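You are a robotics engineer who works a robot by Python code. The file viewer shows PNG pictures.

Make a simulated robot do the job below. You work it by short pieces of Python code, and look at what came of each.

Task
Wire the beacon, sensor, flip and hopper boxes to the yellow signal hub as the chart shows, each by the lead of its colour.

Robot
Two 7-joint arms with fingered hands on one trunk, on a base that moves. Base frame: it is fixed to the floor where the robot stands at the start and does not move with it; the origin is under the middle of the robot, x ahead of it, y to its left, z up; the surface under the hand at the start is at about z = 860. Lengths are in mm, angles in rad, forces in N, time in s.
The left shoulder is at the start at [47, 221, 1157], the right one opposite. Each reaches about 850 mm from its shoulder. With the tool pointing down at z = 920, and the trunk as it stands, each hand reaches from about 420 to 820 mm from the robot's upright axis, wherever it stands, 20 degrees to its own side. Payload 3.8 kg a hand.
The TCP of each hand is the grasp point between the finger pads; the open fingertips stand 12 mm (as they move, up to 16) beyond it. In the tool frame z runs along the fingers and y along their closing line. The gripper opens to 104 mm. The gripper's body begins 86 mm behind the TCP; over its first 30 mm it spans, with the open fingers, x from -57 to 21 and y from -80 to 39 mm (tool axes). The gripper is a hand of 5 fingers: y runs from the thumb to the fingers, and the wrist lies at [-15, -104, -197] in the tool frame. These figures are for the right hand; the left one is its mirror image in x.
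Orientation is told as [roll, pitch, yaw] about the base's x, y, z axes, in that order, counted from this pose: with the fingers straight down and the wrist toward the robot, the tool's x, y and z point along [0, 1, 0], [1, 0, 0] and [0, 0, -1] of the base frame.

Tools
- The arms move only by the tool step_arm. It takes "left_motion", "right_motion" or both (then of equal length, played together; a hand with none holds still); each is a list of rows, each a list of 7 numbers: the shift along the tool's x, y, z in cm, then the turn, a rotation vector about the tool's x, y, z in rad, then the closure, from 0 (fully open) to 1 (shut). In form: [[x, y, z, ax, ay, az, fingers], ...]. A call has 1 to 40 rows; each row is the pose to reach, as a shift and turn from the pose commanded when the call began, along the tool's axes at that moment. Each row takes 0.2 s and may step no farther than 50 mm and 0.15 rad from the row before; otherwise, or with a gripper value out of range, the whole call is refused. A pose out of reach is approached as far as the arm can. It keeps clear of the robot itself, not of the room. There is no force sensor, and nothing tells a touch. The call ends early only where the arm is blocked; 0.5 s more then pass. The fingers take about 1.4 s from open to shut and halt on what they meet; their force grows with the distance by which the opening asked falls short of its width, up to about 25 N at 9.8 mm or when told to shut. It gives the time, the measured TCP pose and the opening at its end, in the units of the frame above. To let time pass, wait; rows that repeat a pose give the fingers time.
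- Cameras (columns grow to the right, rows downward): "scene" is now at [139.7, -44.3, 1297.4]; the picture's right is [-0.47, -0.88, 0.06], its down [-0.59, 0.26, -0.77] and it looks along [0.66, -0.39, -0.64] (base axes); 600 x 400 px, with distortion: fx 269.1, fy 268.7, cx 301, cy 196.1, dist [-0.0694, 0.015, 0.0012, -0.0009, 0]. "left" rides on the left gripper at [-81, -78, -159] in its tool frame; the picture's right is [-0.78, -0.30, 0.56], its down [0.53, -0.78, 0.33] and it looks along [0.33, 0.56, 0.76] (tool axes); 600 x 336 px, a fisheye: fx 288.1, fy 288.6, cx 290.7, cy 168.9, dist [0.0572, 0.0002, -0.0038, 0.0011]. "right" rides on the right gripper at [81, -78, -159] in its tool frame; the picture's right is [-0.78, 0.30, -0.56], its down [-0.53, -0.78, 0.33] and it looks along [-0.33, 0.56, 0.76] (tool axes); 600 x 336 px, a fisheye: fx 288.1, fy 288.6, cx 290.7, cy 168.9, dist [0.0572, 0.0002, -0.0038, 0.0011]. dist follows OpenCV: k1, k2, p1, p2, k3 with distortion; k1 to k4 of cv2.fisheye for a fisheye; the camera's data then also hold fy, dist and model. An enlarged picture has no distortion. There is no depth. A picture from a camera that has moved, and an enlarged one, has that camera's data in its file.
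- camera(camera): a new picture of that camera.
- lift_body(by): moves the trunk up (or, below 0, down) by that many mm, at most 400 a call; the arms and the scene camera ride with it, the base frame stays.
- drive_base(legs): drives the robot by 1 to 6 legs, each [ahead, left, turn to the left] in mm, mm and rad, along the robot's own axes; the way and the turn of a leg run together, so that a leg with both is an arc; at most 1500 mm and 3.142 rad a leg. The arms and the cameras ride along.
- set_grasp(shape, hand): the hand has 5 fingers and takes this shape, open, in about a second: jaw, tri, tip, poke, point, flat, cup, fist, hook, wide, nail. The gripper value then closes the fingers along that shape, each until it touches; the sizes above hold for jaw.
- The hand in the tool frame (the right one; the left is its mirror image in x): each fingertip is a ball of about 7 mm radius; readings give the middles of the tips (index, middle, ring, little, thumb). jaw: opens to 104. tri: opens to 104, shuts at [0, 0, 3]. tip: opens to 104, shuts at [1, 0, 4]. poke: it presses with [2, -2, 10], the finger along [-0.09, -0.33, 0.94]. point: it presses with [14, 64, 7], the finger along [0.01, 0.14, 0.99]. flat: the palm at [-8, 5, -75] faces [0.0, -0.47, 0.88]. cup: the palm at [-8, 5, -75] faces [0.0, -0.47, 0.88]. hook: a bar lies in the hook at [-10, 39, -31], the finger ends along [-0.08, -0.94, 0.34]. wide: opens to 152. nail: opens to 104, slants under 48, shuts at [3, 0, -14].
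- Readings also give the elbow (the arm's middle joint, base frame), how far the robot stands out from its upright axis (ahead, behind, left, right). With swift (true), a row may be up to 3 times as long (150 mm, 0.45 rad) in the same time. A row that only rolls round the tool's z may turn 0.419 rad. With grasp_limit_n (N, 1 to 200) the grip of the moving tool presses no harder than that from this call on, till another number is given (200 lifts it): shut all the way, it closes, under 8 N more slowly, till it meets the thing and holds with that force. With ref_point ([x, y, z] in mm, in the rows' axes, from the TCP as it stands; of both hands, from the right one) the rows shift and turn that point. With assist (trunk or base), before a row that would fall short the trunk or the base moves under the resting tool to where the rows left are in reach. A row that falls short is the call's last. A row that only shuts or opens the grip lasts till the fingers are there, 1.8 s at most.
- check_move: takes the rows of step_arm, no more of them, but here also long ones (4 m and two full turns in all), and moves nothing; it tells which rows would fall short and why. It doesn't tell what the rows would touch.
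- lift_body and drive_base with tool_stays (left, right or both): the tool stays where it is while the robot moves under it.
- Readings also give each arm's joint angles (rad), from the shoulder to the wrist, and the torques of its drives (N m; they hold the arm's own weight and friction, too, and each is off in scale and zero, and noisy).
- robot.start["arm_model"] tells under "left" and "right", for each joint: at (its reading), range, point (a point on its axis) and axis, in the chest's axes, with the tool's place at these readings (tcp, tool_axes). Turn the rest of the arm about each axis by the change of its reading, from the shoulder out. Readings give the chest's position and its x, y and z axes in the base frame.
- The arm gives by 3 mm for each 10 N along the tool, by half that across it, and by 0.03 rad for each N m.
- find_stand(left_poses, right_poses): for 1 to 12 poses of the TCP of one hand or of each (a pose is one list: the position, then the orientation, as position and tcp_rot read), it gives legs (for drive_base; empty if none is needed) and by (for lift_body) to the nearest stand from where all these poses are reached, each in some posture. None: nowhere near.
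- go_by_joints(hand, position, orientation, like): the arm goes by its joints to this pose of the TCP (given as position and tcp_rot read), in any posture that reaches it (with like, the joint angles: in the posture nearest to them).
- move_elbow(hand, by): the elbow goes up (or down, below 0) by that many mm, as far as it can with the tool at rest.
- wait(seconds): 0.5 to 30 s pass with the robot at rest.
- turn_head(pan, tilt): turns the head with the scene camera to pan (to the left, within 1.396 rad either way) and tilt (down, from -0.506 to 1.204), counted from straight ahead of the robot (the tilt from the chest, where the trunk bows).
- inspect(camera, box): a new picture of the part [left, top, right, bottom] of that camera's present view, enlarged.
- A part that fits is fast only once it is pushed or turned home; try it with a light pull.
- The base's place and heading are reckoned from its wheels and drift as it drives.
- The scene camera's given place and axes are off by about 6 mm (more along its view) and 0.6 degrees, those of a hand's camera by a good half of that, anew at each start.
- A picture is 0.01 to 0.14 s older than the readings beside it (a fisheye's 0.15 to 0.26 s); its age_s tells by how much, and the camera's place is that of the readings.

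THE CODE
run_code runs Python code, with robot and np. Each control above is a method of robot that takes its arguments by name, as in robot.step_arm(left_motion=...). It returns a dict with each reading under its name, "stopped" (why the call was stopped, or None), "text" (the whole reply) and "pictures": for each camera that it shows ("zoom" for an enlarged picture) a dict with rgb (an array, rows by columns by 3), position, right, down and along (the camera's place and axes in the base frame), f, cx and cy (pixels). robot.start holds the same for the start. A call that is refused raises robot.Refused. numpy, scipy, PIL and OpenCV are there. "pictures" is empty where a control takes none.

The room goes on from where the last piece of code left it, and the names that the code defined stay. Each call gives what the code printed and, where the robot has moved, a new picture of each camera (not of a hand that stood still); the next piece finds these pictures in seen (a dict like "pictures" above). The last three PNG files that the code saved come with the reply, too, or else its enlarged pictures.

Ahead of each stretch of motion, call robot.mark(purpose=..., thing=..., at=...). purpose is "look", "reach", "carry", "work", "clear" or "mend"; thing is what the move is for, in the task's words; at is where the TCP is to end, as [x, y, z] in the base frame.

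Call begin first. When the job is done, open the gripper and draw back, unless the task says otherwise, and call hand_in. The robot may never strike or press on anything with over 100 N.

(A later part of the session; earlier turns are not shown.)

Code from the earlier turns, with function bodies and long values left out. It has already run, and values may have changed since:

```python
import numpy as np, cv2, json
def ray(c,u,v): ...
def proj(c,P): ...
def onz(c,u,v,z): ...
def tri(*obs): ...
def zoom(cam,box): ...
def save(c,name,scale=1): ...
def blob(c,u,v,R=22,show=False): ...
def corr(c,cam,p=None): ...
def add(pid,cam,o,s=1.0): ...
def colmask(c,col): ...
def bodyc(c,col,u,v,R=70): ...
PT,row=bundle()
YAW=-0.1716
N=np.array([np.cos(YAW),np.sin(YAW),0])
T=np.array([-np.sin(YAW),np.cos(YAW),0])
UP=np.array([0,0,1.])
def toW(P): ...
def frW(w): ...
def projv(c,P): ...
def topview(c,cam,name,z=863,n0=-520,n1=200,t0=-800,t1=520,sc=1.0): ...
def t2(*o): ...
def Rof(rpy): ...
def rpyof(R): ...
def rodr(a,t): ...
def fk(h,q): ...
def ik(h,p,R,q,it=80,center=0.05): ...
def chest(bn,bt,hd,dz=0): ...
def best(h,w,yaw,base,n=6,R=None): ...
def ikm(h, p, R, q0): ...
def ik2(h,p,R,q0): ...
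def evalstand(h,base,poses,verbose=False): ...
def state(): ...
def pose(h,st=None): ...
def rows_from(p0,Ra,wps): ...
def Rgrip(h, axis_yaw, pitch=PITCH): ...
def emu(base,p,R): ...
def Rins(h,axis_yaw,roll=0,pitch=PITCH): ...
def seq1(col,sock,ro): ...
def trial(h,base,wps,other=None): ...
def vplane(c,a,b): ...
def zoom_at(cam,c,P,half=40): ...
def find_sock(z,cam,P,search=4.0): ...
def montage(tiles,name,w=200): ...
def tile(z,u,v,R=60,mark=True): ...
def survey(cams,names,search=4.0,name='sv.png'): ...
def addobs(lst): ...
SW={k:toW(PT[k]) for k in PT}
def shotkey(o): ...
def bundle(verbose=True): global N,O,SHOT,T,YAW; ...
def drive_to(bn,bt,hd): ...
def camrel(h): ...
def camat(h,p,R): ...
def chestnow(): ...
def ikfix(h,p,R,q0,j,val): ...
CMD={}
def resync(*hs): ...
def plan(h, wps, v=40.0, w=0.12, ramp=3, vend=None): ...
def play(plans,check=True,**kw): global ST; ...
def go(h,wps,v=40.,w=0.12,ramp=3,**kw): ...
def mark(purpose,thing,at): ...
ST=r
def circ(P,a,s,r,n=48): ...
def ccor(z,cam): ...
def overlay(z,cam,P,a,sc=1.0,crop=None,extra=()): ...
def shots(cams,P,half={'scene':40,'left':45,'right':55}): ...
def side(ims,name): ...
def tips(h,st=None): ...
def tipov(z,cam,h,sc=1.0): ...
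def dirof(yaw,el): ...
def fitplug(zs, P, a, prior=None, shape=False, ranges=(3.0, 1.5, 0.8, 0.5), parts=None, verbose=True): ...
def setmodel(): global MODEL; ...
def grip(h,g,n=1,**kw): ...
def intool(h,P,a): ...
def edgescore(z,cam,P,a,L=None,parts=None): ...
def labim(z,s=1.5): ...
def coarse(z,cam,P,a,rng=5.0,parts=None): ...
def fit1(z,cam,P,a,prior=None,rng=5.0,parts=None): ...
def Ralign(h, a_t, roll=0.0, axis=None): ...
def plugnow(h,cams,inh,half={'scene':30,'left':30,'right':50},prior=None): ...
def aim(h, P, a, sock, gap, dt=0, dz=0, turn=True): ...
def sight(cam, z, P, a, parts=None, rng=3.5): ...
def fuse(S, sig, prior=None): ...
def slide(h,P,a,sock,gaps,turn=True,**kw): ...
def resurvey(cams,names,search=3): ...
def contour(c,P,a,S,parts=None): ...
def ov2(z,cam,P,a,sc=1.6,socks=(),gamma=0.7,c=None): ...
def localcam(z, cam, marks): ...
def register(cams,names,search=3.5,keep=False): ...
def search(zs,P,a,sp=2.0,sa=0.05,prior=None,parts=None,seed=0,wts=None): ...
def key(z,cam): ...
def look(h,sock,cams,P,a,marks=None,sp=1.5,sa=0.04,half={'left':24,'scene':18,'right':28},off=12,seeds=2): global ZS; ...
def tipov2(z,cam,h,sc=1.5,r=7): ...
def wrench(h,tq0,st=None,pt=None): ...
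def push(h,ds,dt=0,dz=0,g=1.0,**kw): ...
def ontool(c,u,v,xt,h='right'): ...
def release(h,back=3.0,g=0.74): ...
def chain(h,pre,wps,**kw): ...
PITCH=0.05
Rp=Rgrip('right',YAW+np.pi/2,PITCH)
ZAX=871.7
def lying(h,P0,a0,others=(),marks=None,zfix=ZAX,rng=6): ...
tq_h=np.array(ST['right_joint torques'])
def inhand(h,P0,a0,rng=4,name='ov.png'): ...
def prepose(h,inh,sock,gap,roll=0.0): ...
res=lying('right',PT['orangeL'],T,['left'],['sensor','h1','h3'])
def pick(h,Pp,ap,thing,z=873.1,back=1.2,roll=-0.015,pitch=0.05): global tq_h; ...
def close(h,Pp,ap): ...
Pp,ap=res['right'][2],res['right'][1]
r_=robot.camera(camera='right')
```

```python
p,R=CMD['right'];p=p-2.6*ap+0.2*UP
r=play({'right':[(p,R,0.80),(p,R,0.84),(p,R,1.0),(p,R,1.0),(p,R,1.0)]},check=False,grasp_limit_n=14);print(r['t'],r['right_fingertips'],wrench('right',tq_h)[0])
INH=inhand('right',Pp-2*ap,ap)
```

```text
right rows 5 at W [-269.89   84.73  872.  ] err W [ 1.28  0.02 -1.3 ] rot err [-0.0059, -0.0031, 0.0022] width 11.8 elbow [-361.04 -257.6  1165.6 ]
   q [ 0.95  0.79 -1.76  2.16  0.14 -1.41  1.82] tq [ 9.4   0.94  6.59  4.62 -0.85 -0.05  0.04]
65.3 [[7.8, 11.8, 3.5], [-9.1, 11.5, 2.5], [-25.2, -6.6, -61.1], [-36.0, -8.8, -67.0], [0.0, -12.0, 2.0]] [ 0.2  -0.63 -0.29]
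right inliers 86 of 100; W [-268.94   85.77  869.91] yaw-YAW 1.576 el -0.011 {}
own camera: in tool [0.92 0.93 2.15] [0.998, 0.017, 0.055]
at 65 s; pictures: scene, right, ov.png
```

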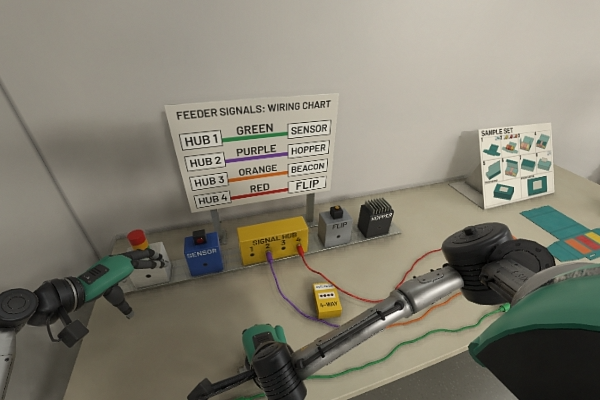

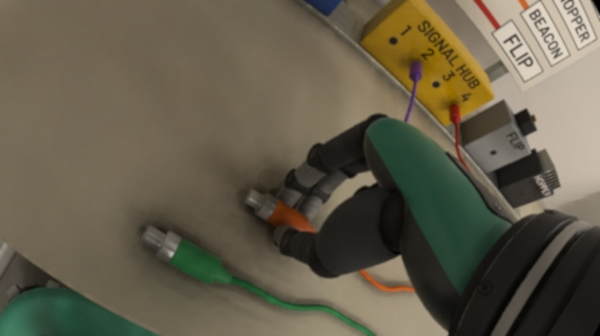

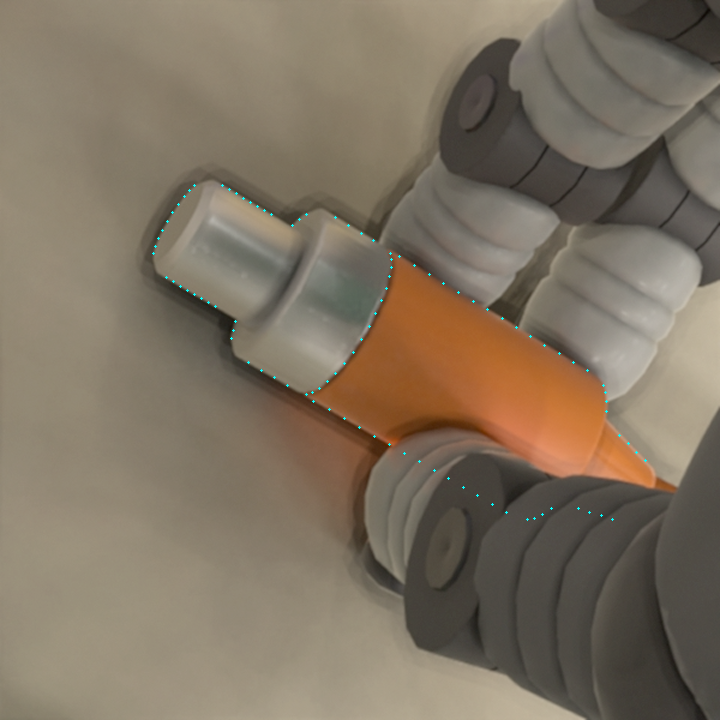

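```python
inh=(np.array([1.5,0.5,1.2]),np.array([0.998,0.02,0.04])/np.linalg.norm([0.998,0.02,0.04]))
p1,R1=prepose('right',inh,'h3',6.5)
p,R=CMD['right']
mark('carry','orange lead plug to hub socket 3',p1)
r=go('right',[(p+110*UP-20*T+8*N,R,1),(frW([-190,-60,1050]),Rgrip('right',YAW+1.0,PITCH),1),(frW([-95,-62,1010]),Rgrip('right',YAW+0.25,PITCH),1),(p1-28*N+26*UP,R1,1),(p1-14*N,R1,1),(p1,R1,1)],v=35)
if r:
    print(r['t'],r['right_fingertips']);TQ0=np.array(ST['right_joint torques'])
```

```text
right rows 20 at W [-41.44 -44.19 910.3 ] err W [-1.39 -0.73  0.43] rot err [-0.0022, 0.001, 0.0026] width 11.6 elbow [-307.78 -152.7  1184.  ]
   q [ 1.12  0.42 -1.37  1.06  0.72 -1.81  2.37] tq [16.11  0.59  6.23  2.47 -0.71 -0.31  0.01]
70.0 [[7.8, 11.8, 3.5], [-9.1, 11.5, 2.5], [-25.2, -3.8, -65.3], [-36.7, -5.8, -71.4], [-0.9, -12.0, 2.0]]
at 70 s; pictures: scene, right
```

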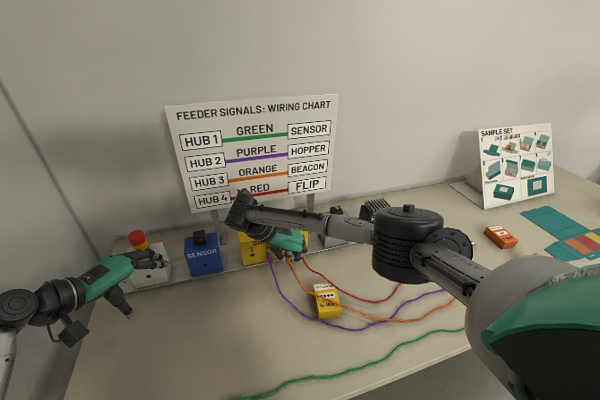

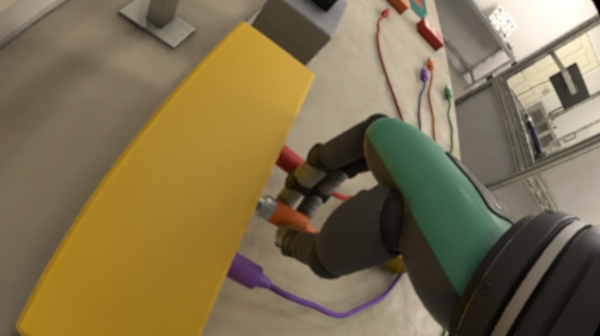

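```python
P,a=look('right','h3',['left','scene'],PT['h3']-39*N,N,marks=['sensor','h1'],seeds=2,sp=2,sa=0.05)
```

```text
left ['sensor', 'h1'] [-0.24 -1.82  0.88  0.27 -0.58  1.07]
scene ['sensor', 'h1'] [ 0.03  0.09 -0.08 -0.22 -0.09 -0.57]
cands [(array([-6.6 ,  1.15, -0.07]), 0.634), (array([-6.59,  1.15, -0.06]), 0.634)]
left inliers 101 of 126; scene inliers 80 of 126; W [-38.65 -44.   909.02] yaw-YAW 0.042 el -0.010 {}
TIP - socket [-6.69  1.28 -0.03] dir% [99.9   4.24 -1.02] in commanded tool [1.35 0.57 0.9 ] [ 1.   -0.02  0.05]
at 70 s; pictures: sv.png, ov.png
```

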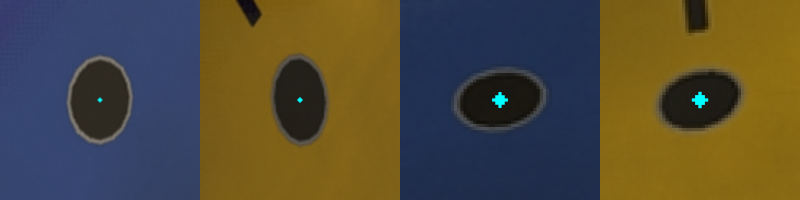

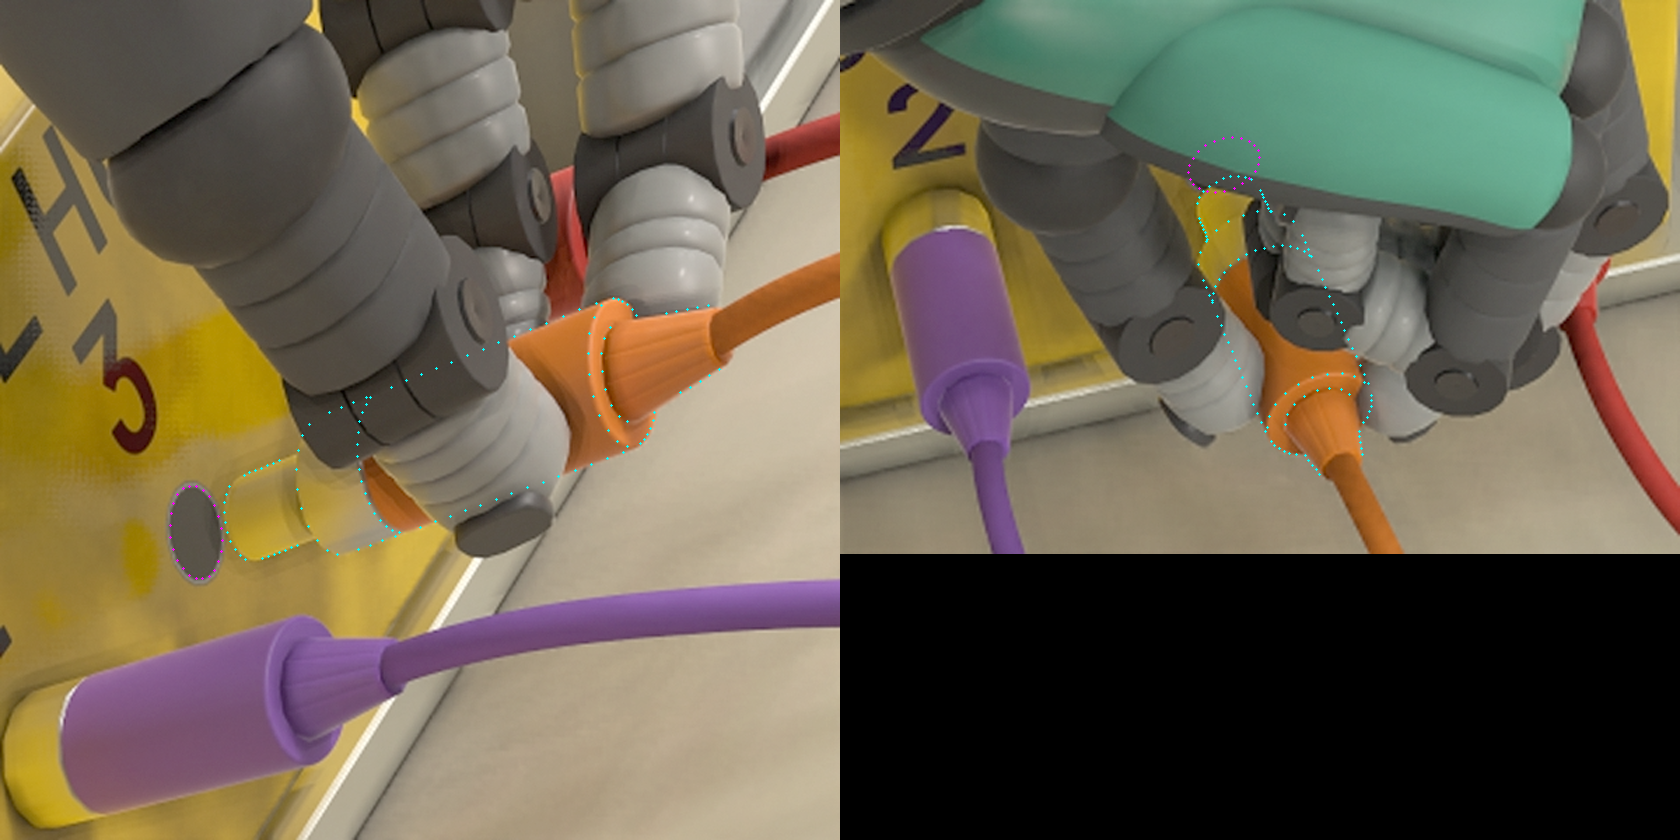

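```python
r=slide('right',P,a,'h3',[4.5,2.5,1.3],turn=0.5);print(r['t'])
```

```text
right rows 3 at W [-33.82 -43.06 907.8 ] err W [ 0.85  0.98 -1.93] rot err [-0.0012, -0.0048, -0.0012] width 11.6 elbow [-306.37 -143.42 1183.6 ]
   q [ 1.13  0.39 -1.36  1.    0.71 -1.79  2.37] tq [17.17  0.35  6.28  2.63 -0.72 -0.28 -0.02]
71.9
at 72 s; pictures: scene, right
```

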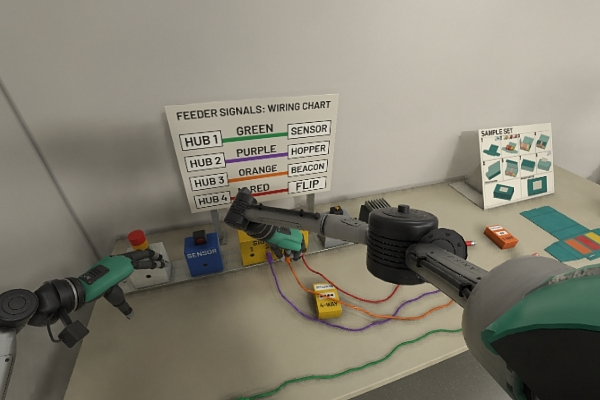

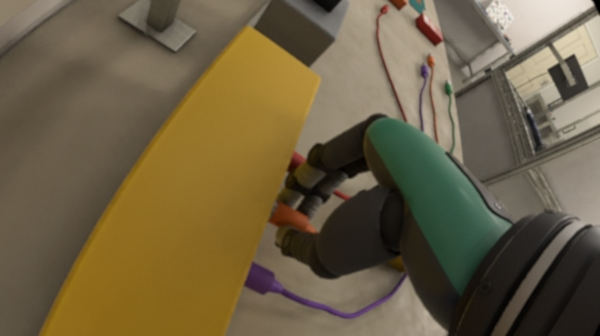

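```python
P,a=look('right','h3',['left','scene'],PT['h3']-33.3*N,dirof(YAW+0.02,0),marks=['sensor','h1'],seeds=1,sp=1.2,sa=0.03)
```

```text
left ['sensor', 'h1'] [-0.35 -1.51  0.85  0.26 -0.74  0.92]
scene ['sensor', 'h1'] [ 0.01  0.1  -0.07 -0.22 -0.15 -0.66]
cands [(array([-0.24, -0.1 , -1.56]), 0.639)]
left inliers 96 of 126; scene inliers 71 of 126; W [-32.37 -44.41 907.36] yaw-YAW 0.015 el -0.002 {}
TIP - socket [-0.38  0.02 -1.43] dir% [99.99  1.54 -0.21] in commanded tool [2.2  0.36 2.47] [ 1.   -0.02  0.05]
at 72 s; pictures: sv.png, ov.png
```

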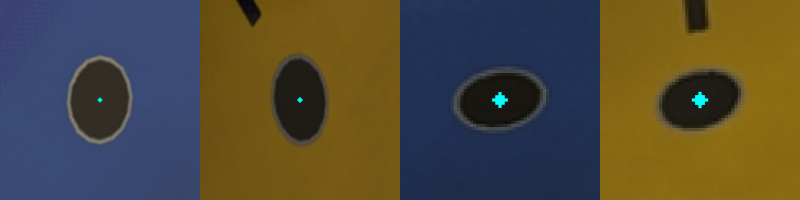

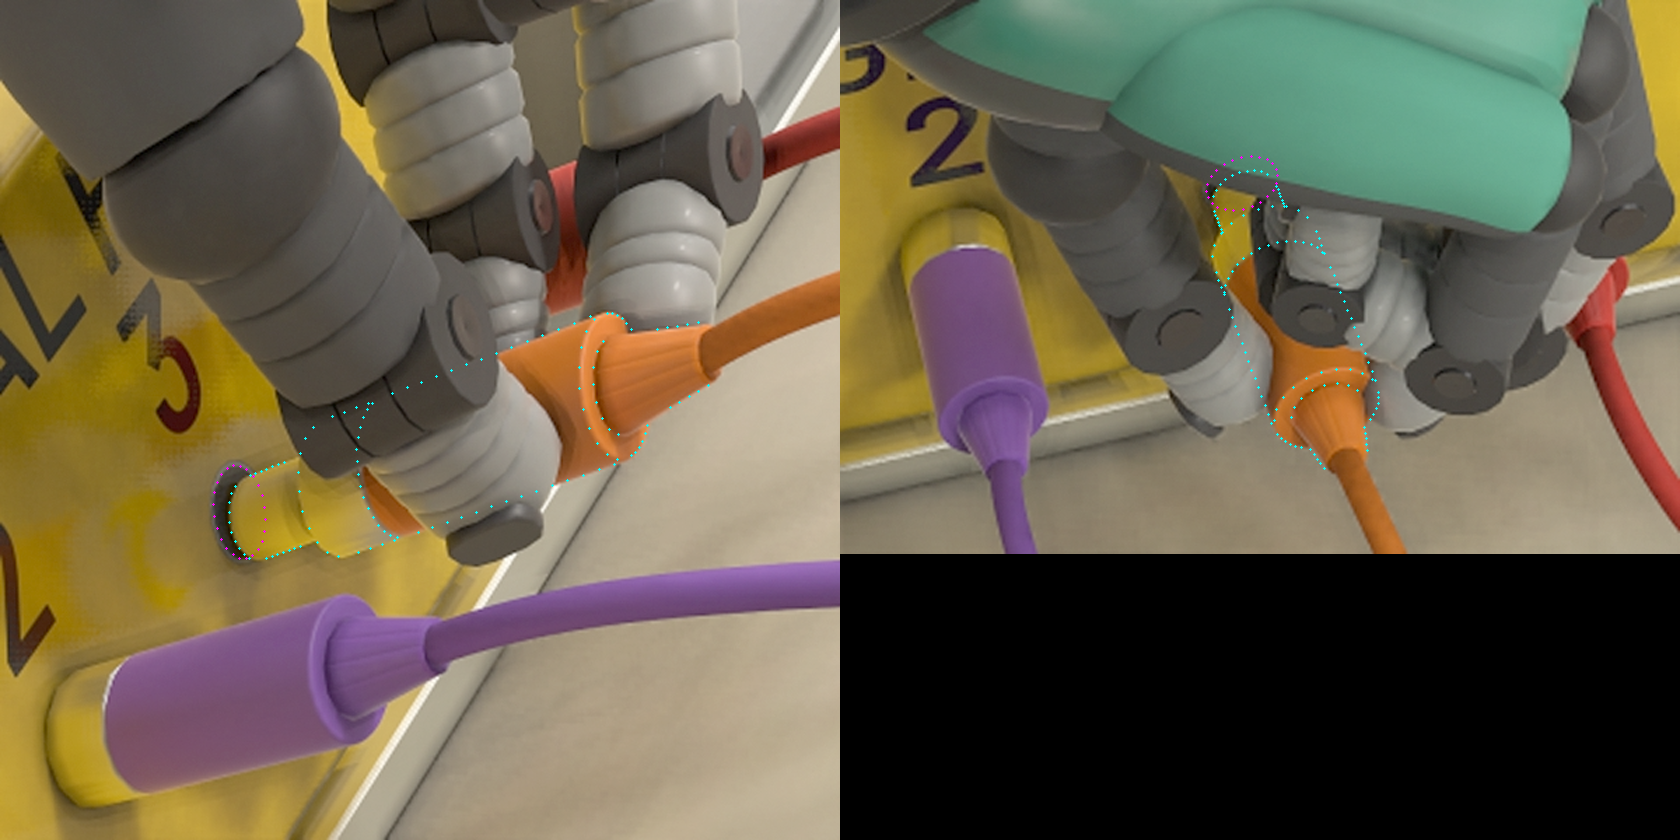

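```python
r=slide('right',P,a,'h3',[0.4,0.4],turn=False);print(r['t'])
P,a=look('right','h3',['left','scene'],PT['h3']-32.5*N,a,marks=['sensor','h1'],seeds=1,sp=1.0,sa=0.02)
e=toW(P+32*a)-SW['h3']
if abs(e[1])<0.6 and -0.4<e[2]<0.9:
    mark('work','push the orange plug into hub socket 3',CMD['right'][0]+19*N)
    d=3.6-e[0];r=push('right',[d*.3,d*.65,d]);print(r['t'],wrench('right',TQ0)[0])
    P,a=look('right','h3',['left','scene'],PT['h3']-29.5*N,a,marks=['sensor','h1'],seeds=1,sp=1.3,sa=0.025)
```

```text
right rows 2 at W [-33.19 -43.76 907.4 ] err W [ 1.51  0.3  -3.76] rot err [-0.0012, -0.0048, -0.0012] width 11.3 elbow [-302.97 -142.52 1183.4 ]
   q [ 1.13  0.39 -1.36  1.    0.71 -1.79  2.37] tq [17.03  0.22  6.29  2.4  -0.69 -0.41  0.02]
72.6
left ['sensor', 'h1'] [-0.34 -1.58  0.93  0.22 -0.72  1.05]
scene ['sensor', 'h1'] [ 0.03  0.1  -0.09 -0.26 -0.08 -0.55]
cands [(array([ 0.54, -0.51, -0.62]), 0.614)]
left inliers 95 of 126; scene inliers 59 of 126; W [-31.55 -44.24 907.95] yaw-YAW -0.007 el 0.007 {}
TIP - socket [ 0.44 -0.54 -0.56] dir% [100.    -0.74   0.67] in commanded tool [3.   0.17 3.35] [1.   0.01 0.04]
at 73 s; pictures: scene, sv.png, ov.png
```

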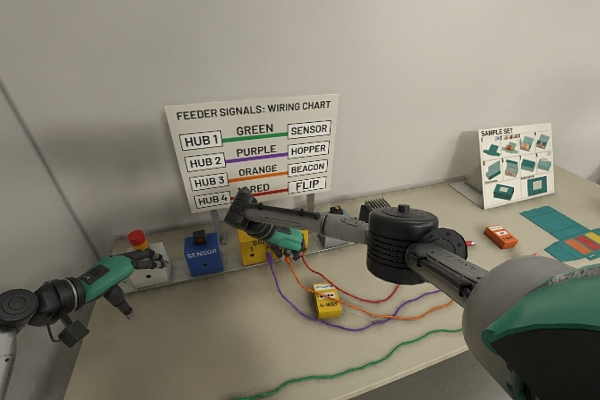

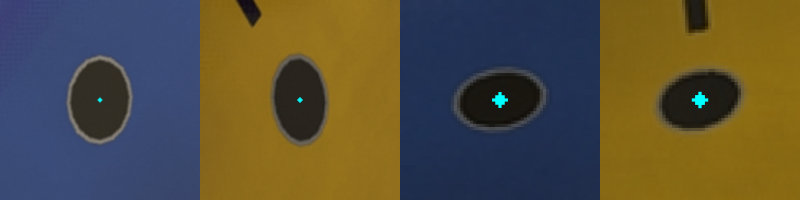

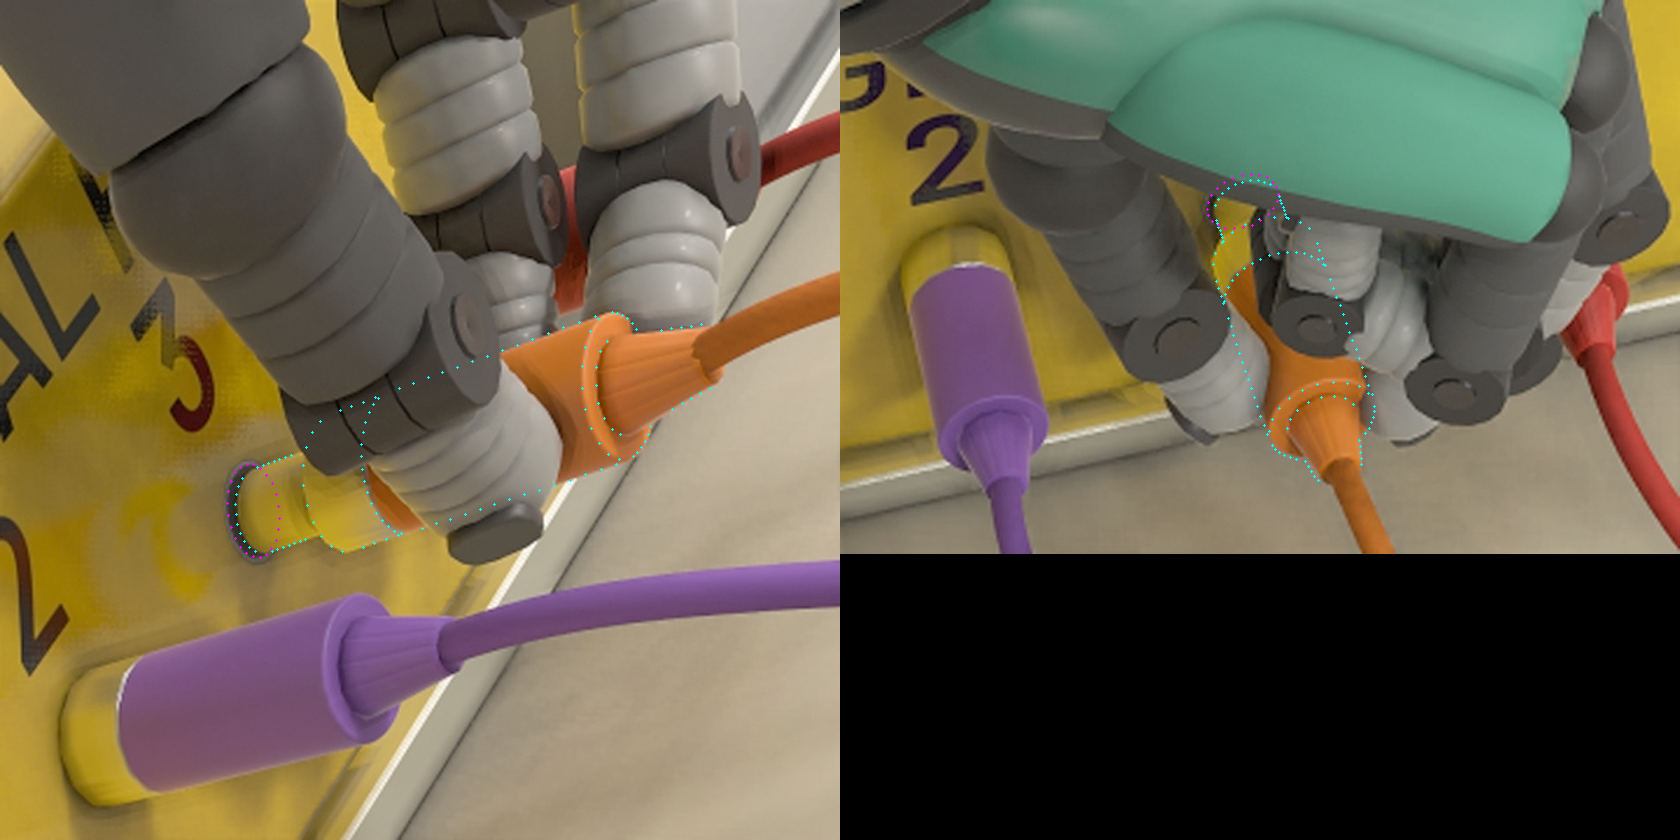

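```python
mark('work','push the orange plug into hub socket 3',CMD['right'][0]+19*N)
r=push('right',[0,0.3,1.6,3.2],dt=0.5,dz=0.9);print(r['t'],wrench('right',TQ0)[0])
P,a=look('right','h3',['left','scene'],PT['h3']-29.5*N,a,marks=['sensor','h1'],seeds=1,sp=1.3,sa=0.025)
```

```text
right rows 4 at W [-31.02 -43.99 907.9 ] err W [ 0.48 -0.43 -4.16] rot err [-0.0012, -0.0028, -0.0012] width 11.3 elbow [-305.3 -141.4 1183.6]
   q [ 1.13  0.38 -1.36  0.98  0.71 -1.79  2.35] tq [17.56  0.38  6.53  2.46 -1.19  0.15  0.14]
73.7 [2.92 0.27 0.64]
left ['sensor', 'h1'] [-0.37 -1.53  1.14  0.14 -0.84  1.04]
scene ['sensor', 'h1'] [ 0.01  0.09 -0.04 -0.13 -0.15 -0.75]
cands [(array([ 2.63, -0.34, -0.15]), 0.61)]
left inliers 98 of 126; scene inliers 59 of 126; W [-29.61 -44.27 908.83] yaw-YAW 0.006 el -0.008 {}
TIP - socket [ 2.38 -0.16 -0.15] dir% [100.     0.55  -0.81] in commanded tool [1.74 0.7  3.31] [ 1.   -0.01  0.05]
at 74 s; pictures: scene, sv.png, ov.png
```

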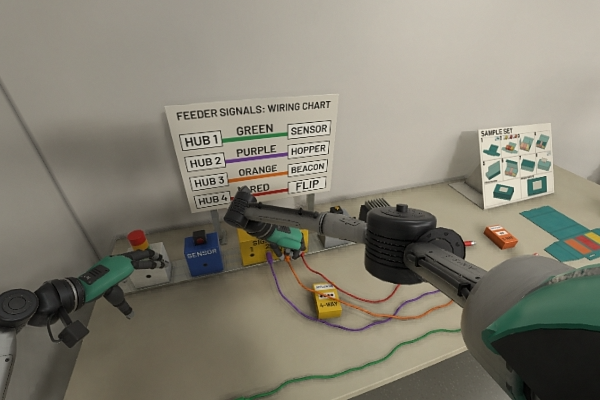

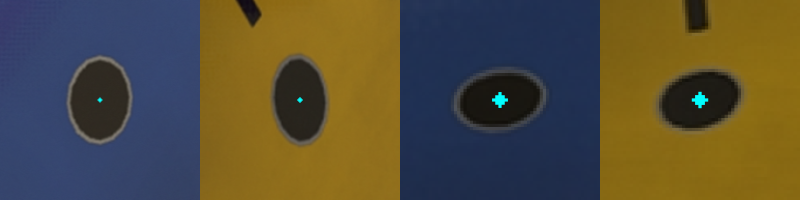

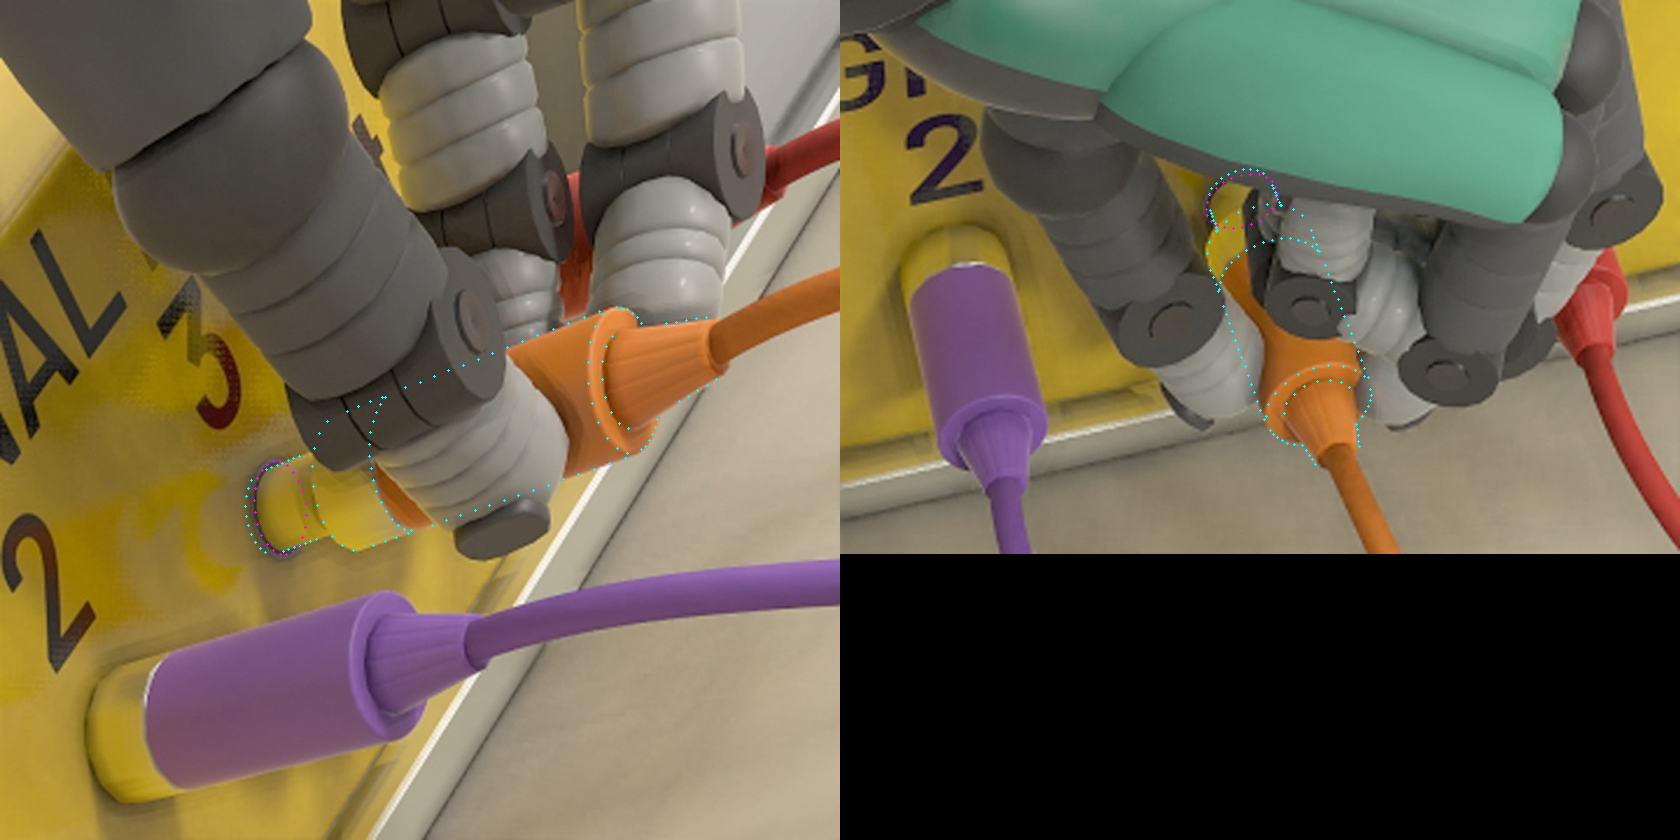

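```python
r=push('right',[3,6,9,12,14.3,16.2],dt=0.7,dz=-0.5);F=wrench('right',TQ0)[0];print(r['t'],r['right_fingertips'],F)
P,a=look('right','h3',['left','scene'],PT['h3']-21.5*N,N,marks=['sensor','h1'],seeds=2,sp=2.0,sa=0.03)
if toW(P+32*a)[0]>10.7:
    mark('work','light pull on the orange plug in hub socket 3',CMD['right'][0]-11.5*N)
    r=push('right',[-4,-8,-11.8],dt=-0.7);print(r['t'],wrench('right',TQ0)[0])
    P,a=look('right','h3',['left','scene'],P,a,marks=['sensor','h1'],seeds=1,sp=1.5,sa=0.03)
```

```text
right rows 6 at W [-20.06 -43.38 909.6 ] err W [-4.76 -0.52 -1.96] rot err [-0.0031, 0.0052, -0.0052] width 11.5 elbow [-300.61 -125.35 1186.9 ]
   q [ 1.15  0.32 -1.36  0.85  0.7  -1.75  2.3 ] tq [21.75  0.03  6.76  2.46 -2.43  1.9   0.41]
75.1 [[8.5, 11.5, 3.7], [-9.5, 12.5, 2.6], [-25.2, -3.8, -65.3], [-36.7, -5.8, -71.4], [-3.5, -12.4, 2.1]] [12.36  1.26  0.55]
left ['sensor', 'h1'] [-0.14 -1.04  1.1  -0.04 -0.44  1.5 ]
scene ['sensor', 'h1'] [-0.01  0.14  0.04 -0.31 -0.05 -0.31]
cands [(array([11.18,  0.08, -0.23]), 0.539), (array([11.18,  0.08, -0.22]), 0.539)]
left inliers 79 of 126; scene inliers 51 of 126; W [-20.96 -44.14 908.42] yaw-YAW 0.020 el 0.011 {}
TIP - socket [11.03  0.42  0.05] dir% [99.97  1.96  1.11] in commanded tool [-5.79  1.29  2.88] [ 1.   -0.02  0.03]
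right rows 3 at W [-23.22 -42.72 909.4 ] err W [ 3.88  0.84 -2.16] rot err [-0.0012, -0.0028, 0.0008] width 11.6 elbow [-299.06 -134.72 1187.9 ]
   q [ 1.16  0.36 -1.39  0.93  0.73 -1.77  2.34] tq [14.98  0.01  5.58  2.55  0.22 -1.15 -0.1 ]
76.1 [-5.29  0.13  0.09]
left ['sensor', 'h1'] [-0.34 -0.62 -0.1   0.67  0.17  1.71]
scene ['sensor', 'h1'] [-0.02  0.14  0.01 -0.33 -0.11 -0.37]
cands [(array([11.46, -0.04, -0.13]), 0.531)]
left inliers 77 of 126; scene inliers 73 of 126; W [-20.55 -43.23 908.51] yaw-YAW -0.027 el 0.002 {}
TIP - socket [11.43 -0.15 -0.16] dir% [99.96 -2.66  0.16] in commanded tool [ 6.4  -0.34  3.34] [1.   0.03 0.04]
at 76 s; pictures: scene, right, sv.png, ov.png
```

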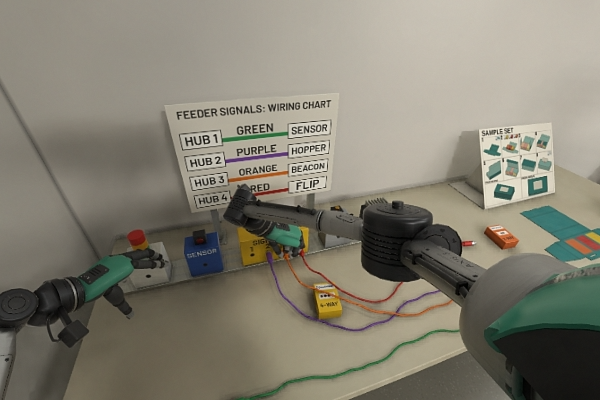

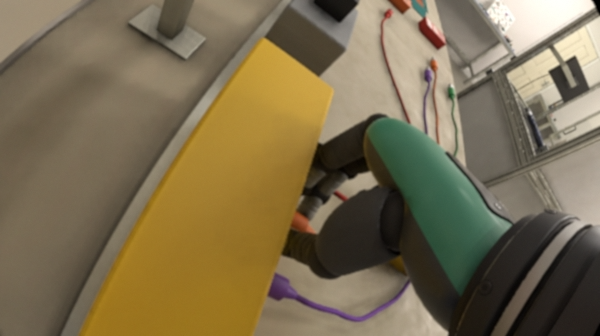

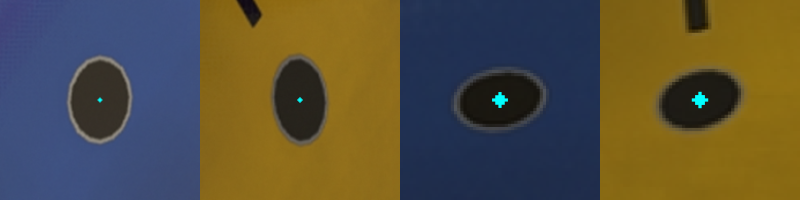

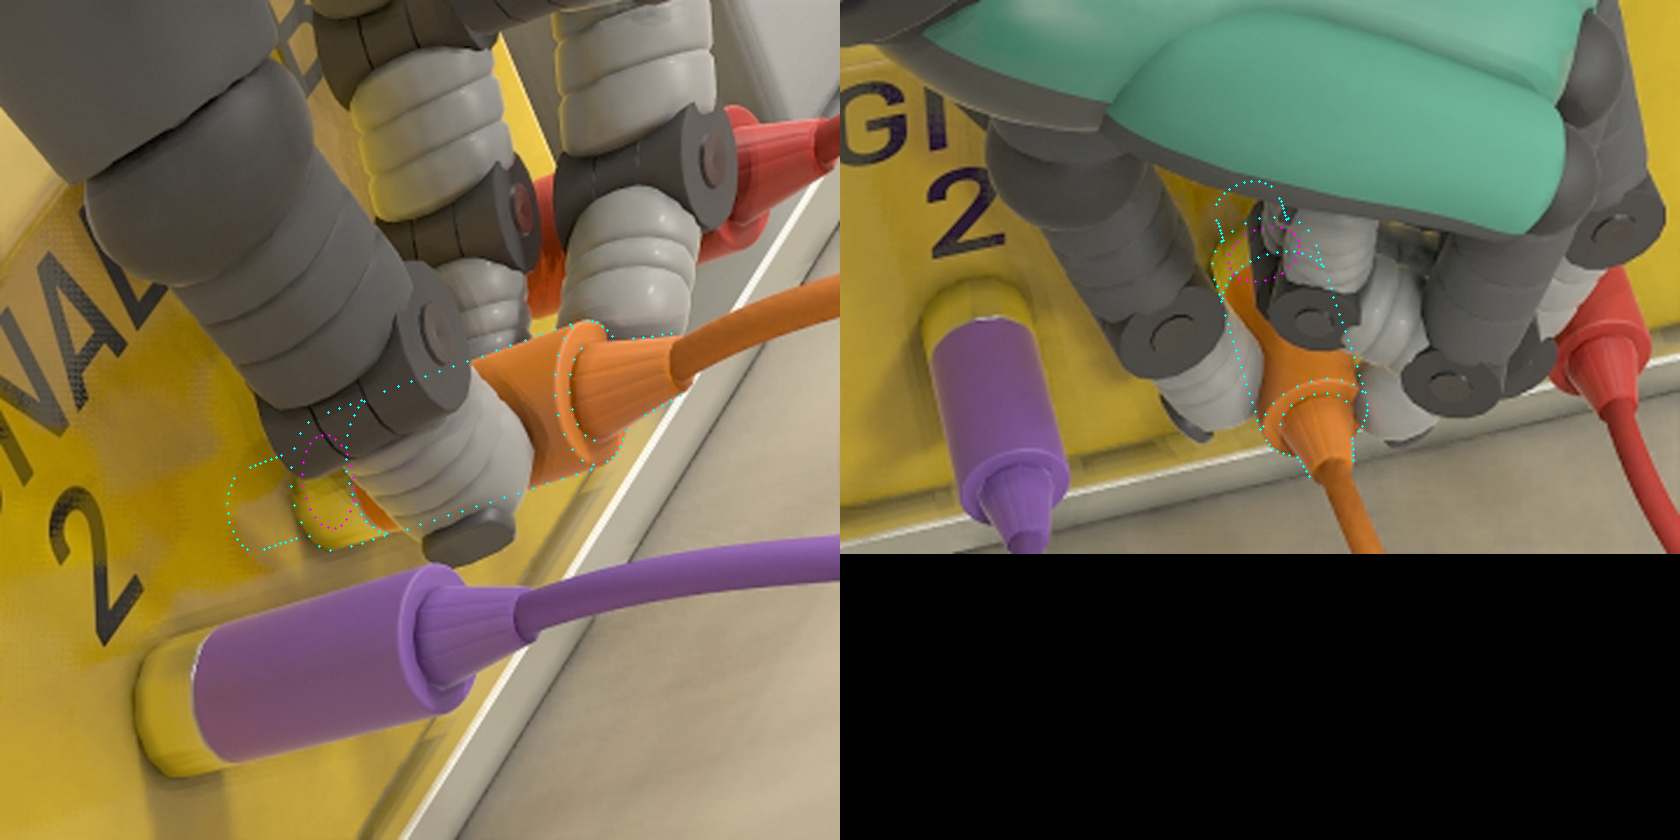

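```python
p,R=CMD['right']
mark('clear','orange lead plug in hub socket 3',p+45*UP-8*N)
r=play({'right':chain('right',release('right',3.0,g=0.78),[(p+25*UP+1*N,R,0.78),(p+45*UP-8*N,R,0.77)],v=30,ramp=2)})
hov=frW([SW['greenL'][0]+1,SW['greenL'][1],925])
mark('reach','green lead, hub-end plug',PT['greenL'])
r=go('right',[(frW([-160,30,985]),Rgrip('right',YAW+0.9,PITCH),0.68),(hov+35*UP+15*N,Rp,0.68),(hov,Rp,0.68)])
```

```text
right rows 6 at W [-33.47 -43.91 955.7 ] err W [ 1.63 -0.35 -0.86] rot err [-0.0012, -0.0018, -0.0012] width 24.5 elbow [-297.82 -158.57 1201.5 ]
   q [ 1.19  0.45 -1.35  1.1   0.75 -1.89  2.36] tq [16.9   0.25  6.5   2.5  -0.57 -0.36  0.  ]
right rows 16 at W [-322.37  126.89  924.2 ] err W [ 0.68 -1.42 -0.8 ] rot err [-0.002, 0.003, 0.0019] width 33.7 elbow [-324.3 -208.4 1175.1]
   q [ 1.09  0.61 -1.83  2.29  0.29 -1.67  1.97] tq [ 9.5   0.22  6.74  4.51 -0.88 -0.04  0.05]
at 82 s; pictures: scene, right
```

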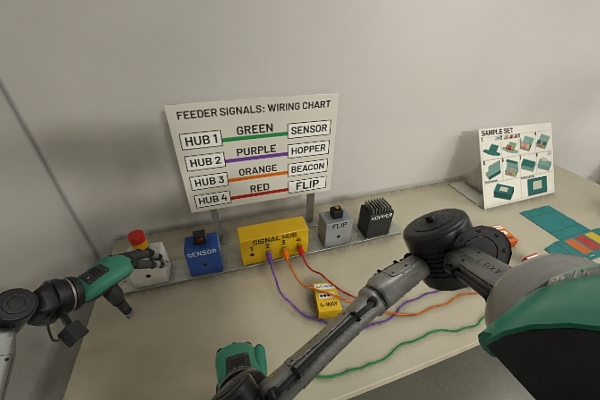

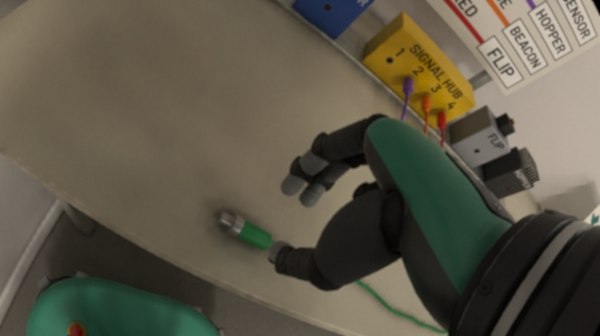

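```python
res=lying('right',PT['greenL'],T)
```

```text
right inliers 94 of 100; W [-324.33  130.25  870.23] yaw-YAW 1.565 el 0.004 {}
right by commanded pose [-324.85  131.78  871.03] at table height [-325.09  132.    871.7 ] yaw 1.563 el 0.006
at 82 s; pictures: ov.png
```

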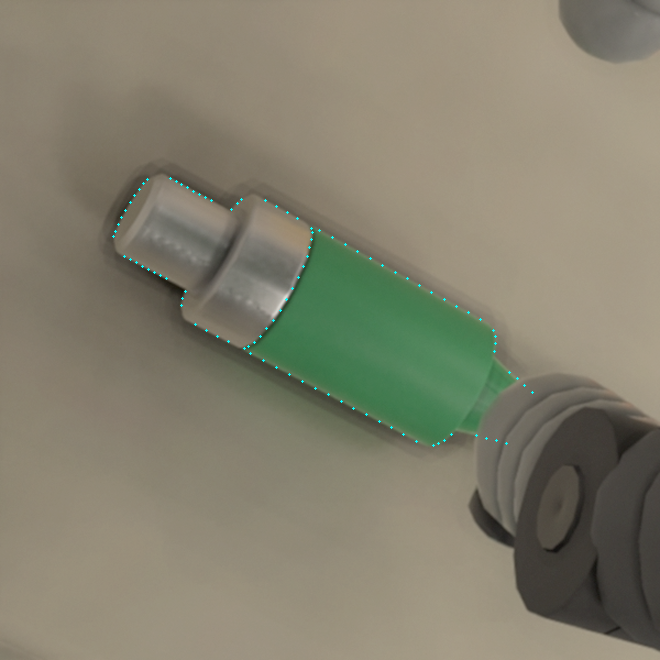

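```python
Pp,ap=frW([-324.6,129.4,ZAX]),T.copy()
pick('right',Pp,ap,'green lead, hub-end plug',z=873.2)
INH=inhand('right',Pp,ap)
def close(h,Pp,ap,inh,want=1.2):
    p,R=CMD[h];s=1 if h=='right' else -1
    dx=s*inh[0][0]-want;dy=inh[0][1]
    p=p+np.clip(dx,-3,3)*ap*(abs(dx)>0.7)+R[:,1]*np.clip(dy,-3,3)*(abs(dy)>1.2)
    r=play({h:[(p,R,0.78),(p,R,1.0),(p,R,1.0),(p,R,1.0)]},check=False,grasp_limit_n=14);print(r['t'],r[h+'_fingertips'],wrench(h,tq_h)[0])
    return inhand(h,Pp,ap)
INH=close('right',Pp,ap,INH)
```

```text
right rows 5 at W [-322.88  128.63  872.1 ] err W [ 1.72  0.43 -1.1 ] rot err [0.002, -0.001, -0.0011] width 30.1 elbow [-335.84 -198.75 1154.3 ]
   q [ 1.02  0.57 -1.91  2.16  0.17 -1.59  2.02] tq [ 8.14 -0.53  5.29  3.83 -0.53  0.26  0.04]
force [-0.06  1.01 -4.47]
right inliers 99 of 100; W [-322.98  129.31  868.  ] yaw-YAW 1.567 el 0.003 {}
own camera: in tool [ 0.47 -0.17  4.13] [0.999, 0.003, 0.049]
right rows 4 at W [-322.82  127.72  871.4 ] err W [ 1.78  0.25 -1.8 ] rot err [0.001, -0.002, -0.0001] width 16.4 elbow [-335.84 -198.75 1154.3 ]
   q [ 1.02  0.57 -1.91  2.16  0.16 -1.59  2.02] tq [ 8.79 -0.05  5.4   4.64 -0.32 -0.1   0.01]
85.0 [[8.2, 13.9, 4.3], [-9.1, 13.7, 3.5], [-24.5, -5.9, -63.1], [-37.4, -6.6, -68.8], [0.6, -10.9, 1.7]] [-1.79 -1.19 -1.19]
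right inliers 85 of 100; W [-319.83  129.77  870.67] yaw-YAW 1.536 el 0.003 {}
own camera: in tool [2.01 2.98 0.88] [0.998, 0.034, 0.049]
at 85 s; pictures: scene, right, ov.png
```

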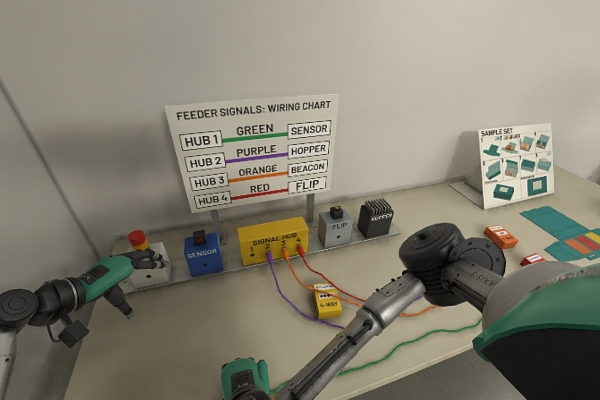

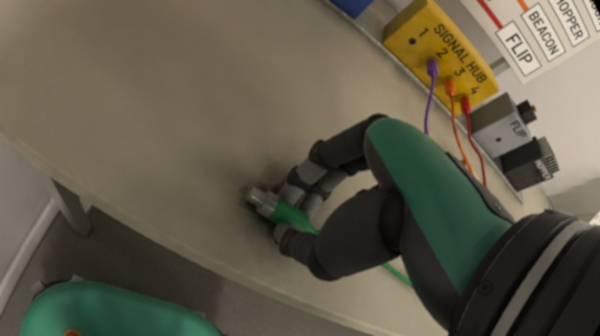

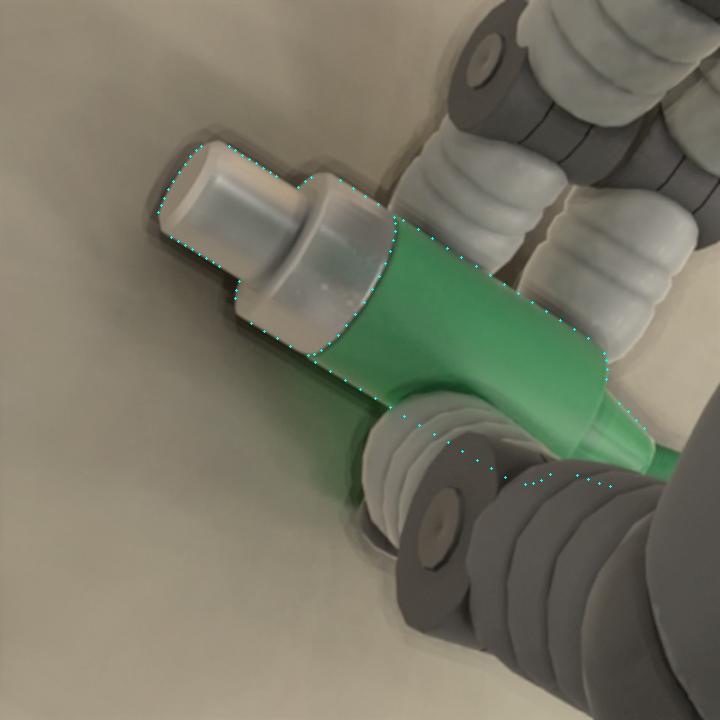

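```python
inh=(np.array([2.2,1.5,1.5]),np.array([0.998,0.01,0.045])/np.linalg.norm([0.998,0.01,0.045]))
p1,R1=prepose('right',inh,'h1',6.5,roll=0.12)
p,R=CMD['right']
wps=[(p+90*UP+20*T+10*N,R,1),(frW([-265,140,1040]),Rgrip('right',YAW+1.35,PITCH),1),(frW([-130,70,1020]),Rins('right',YAW+0.5,0.1,PITCH),1),(p1-35*N+28*UP,R1,1),(p1-14*N,R1,1),(p1,R1,1)]
pl=plan('right',wps,v=35)
print(len(pl),robot.check_move(right_motion=rows_from(*CMD['right'],pl+[(p1+30*N,R1,1)]))['text'])
mark('carry','green lead plug to hub socket 1',p1)
r=play({'right':pl})
if r: print(r['t'],r['right_fingertips']);TQ0=np.array(ST['right_joint torques'])
```

```text
20 every row is in reach
right fingertips at the last pose, as now bent (base frame): [[729.0, -265.0, 903.0], [713.0, -263.0, 904.0], [696.0, -248.0, 972.0], [683.0, -246.0, 977.0], [726.0, -240.0, 909.0]]
right rows 20 at W [-40.95  44.94 907.2 ] err W [-0.15 -0.3  -3.01] rot err [-0.0001, 0.0032, 0.002] width 15.9 elbow [-292.12  -97.97 1202.1 ]
   q [ 1.24  0.24 -1.53  0.9   0.96 -1.7   2.46] tq [17.33  0.11  5.96  2.11 -0.62 -0.27  0.09]
89.5 [[8.2, 13.9, 4.3], [-9.2, 12.9, 2.7], [-24.7, -3.7, -65.8], [-36.9, -6.1, -69.8], [0.7, -12.3, 1.4]]
at 89 s; pictures: scene, right
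```

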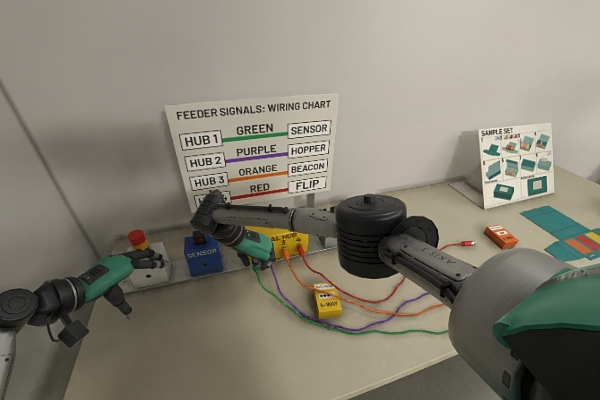

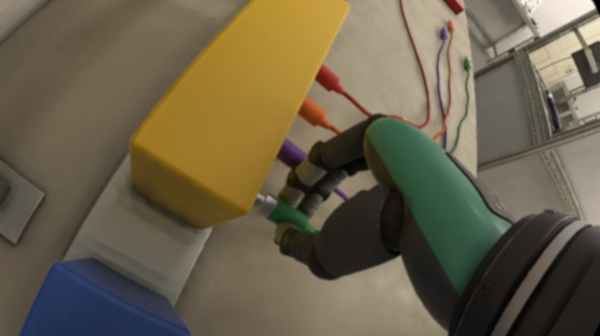

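```python
P,a=look('right','h1',['left','scene'],PT['h1']-39*N,N,marks=['beacon','sensor'],seeds=2,sp=2,sa=0.05)
```

```text
left ['sensor'] [-0.26 -1.01 -0.01  1.04 -0.33 -0.17]
scene ['beacon', 'sensor'] [ 0.2   0.02 -0.39 -0.46 -0.12  0.09]
cands [(array([-7.65, -1.59, -2.9 ]), 0.54), (array([-7.66, -1.57, -2.88]), 0.54)]
left inliers 87 of 126; scene inliers 60 of 126; W [-39.75  43.08 907.06] yaw-YAW -0.018 el -0.037 {}
TIP - socket [-7.75 -1.44 -2.78] dir% [99.91 -1.85 -3.74] in commanded tool [0.9  2.52 2.92] [1.   0.03 0.08]
at 89 s; pictures: sv.png, ov.png
```

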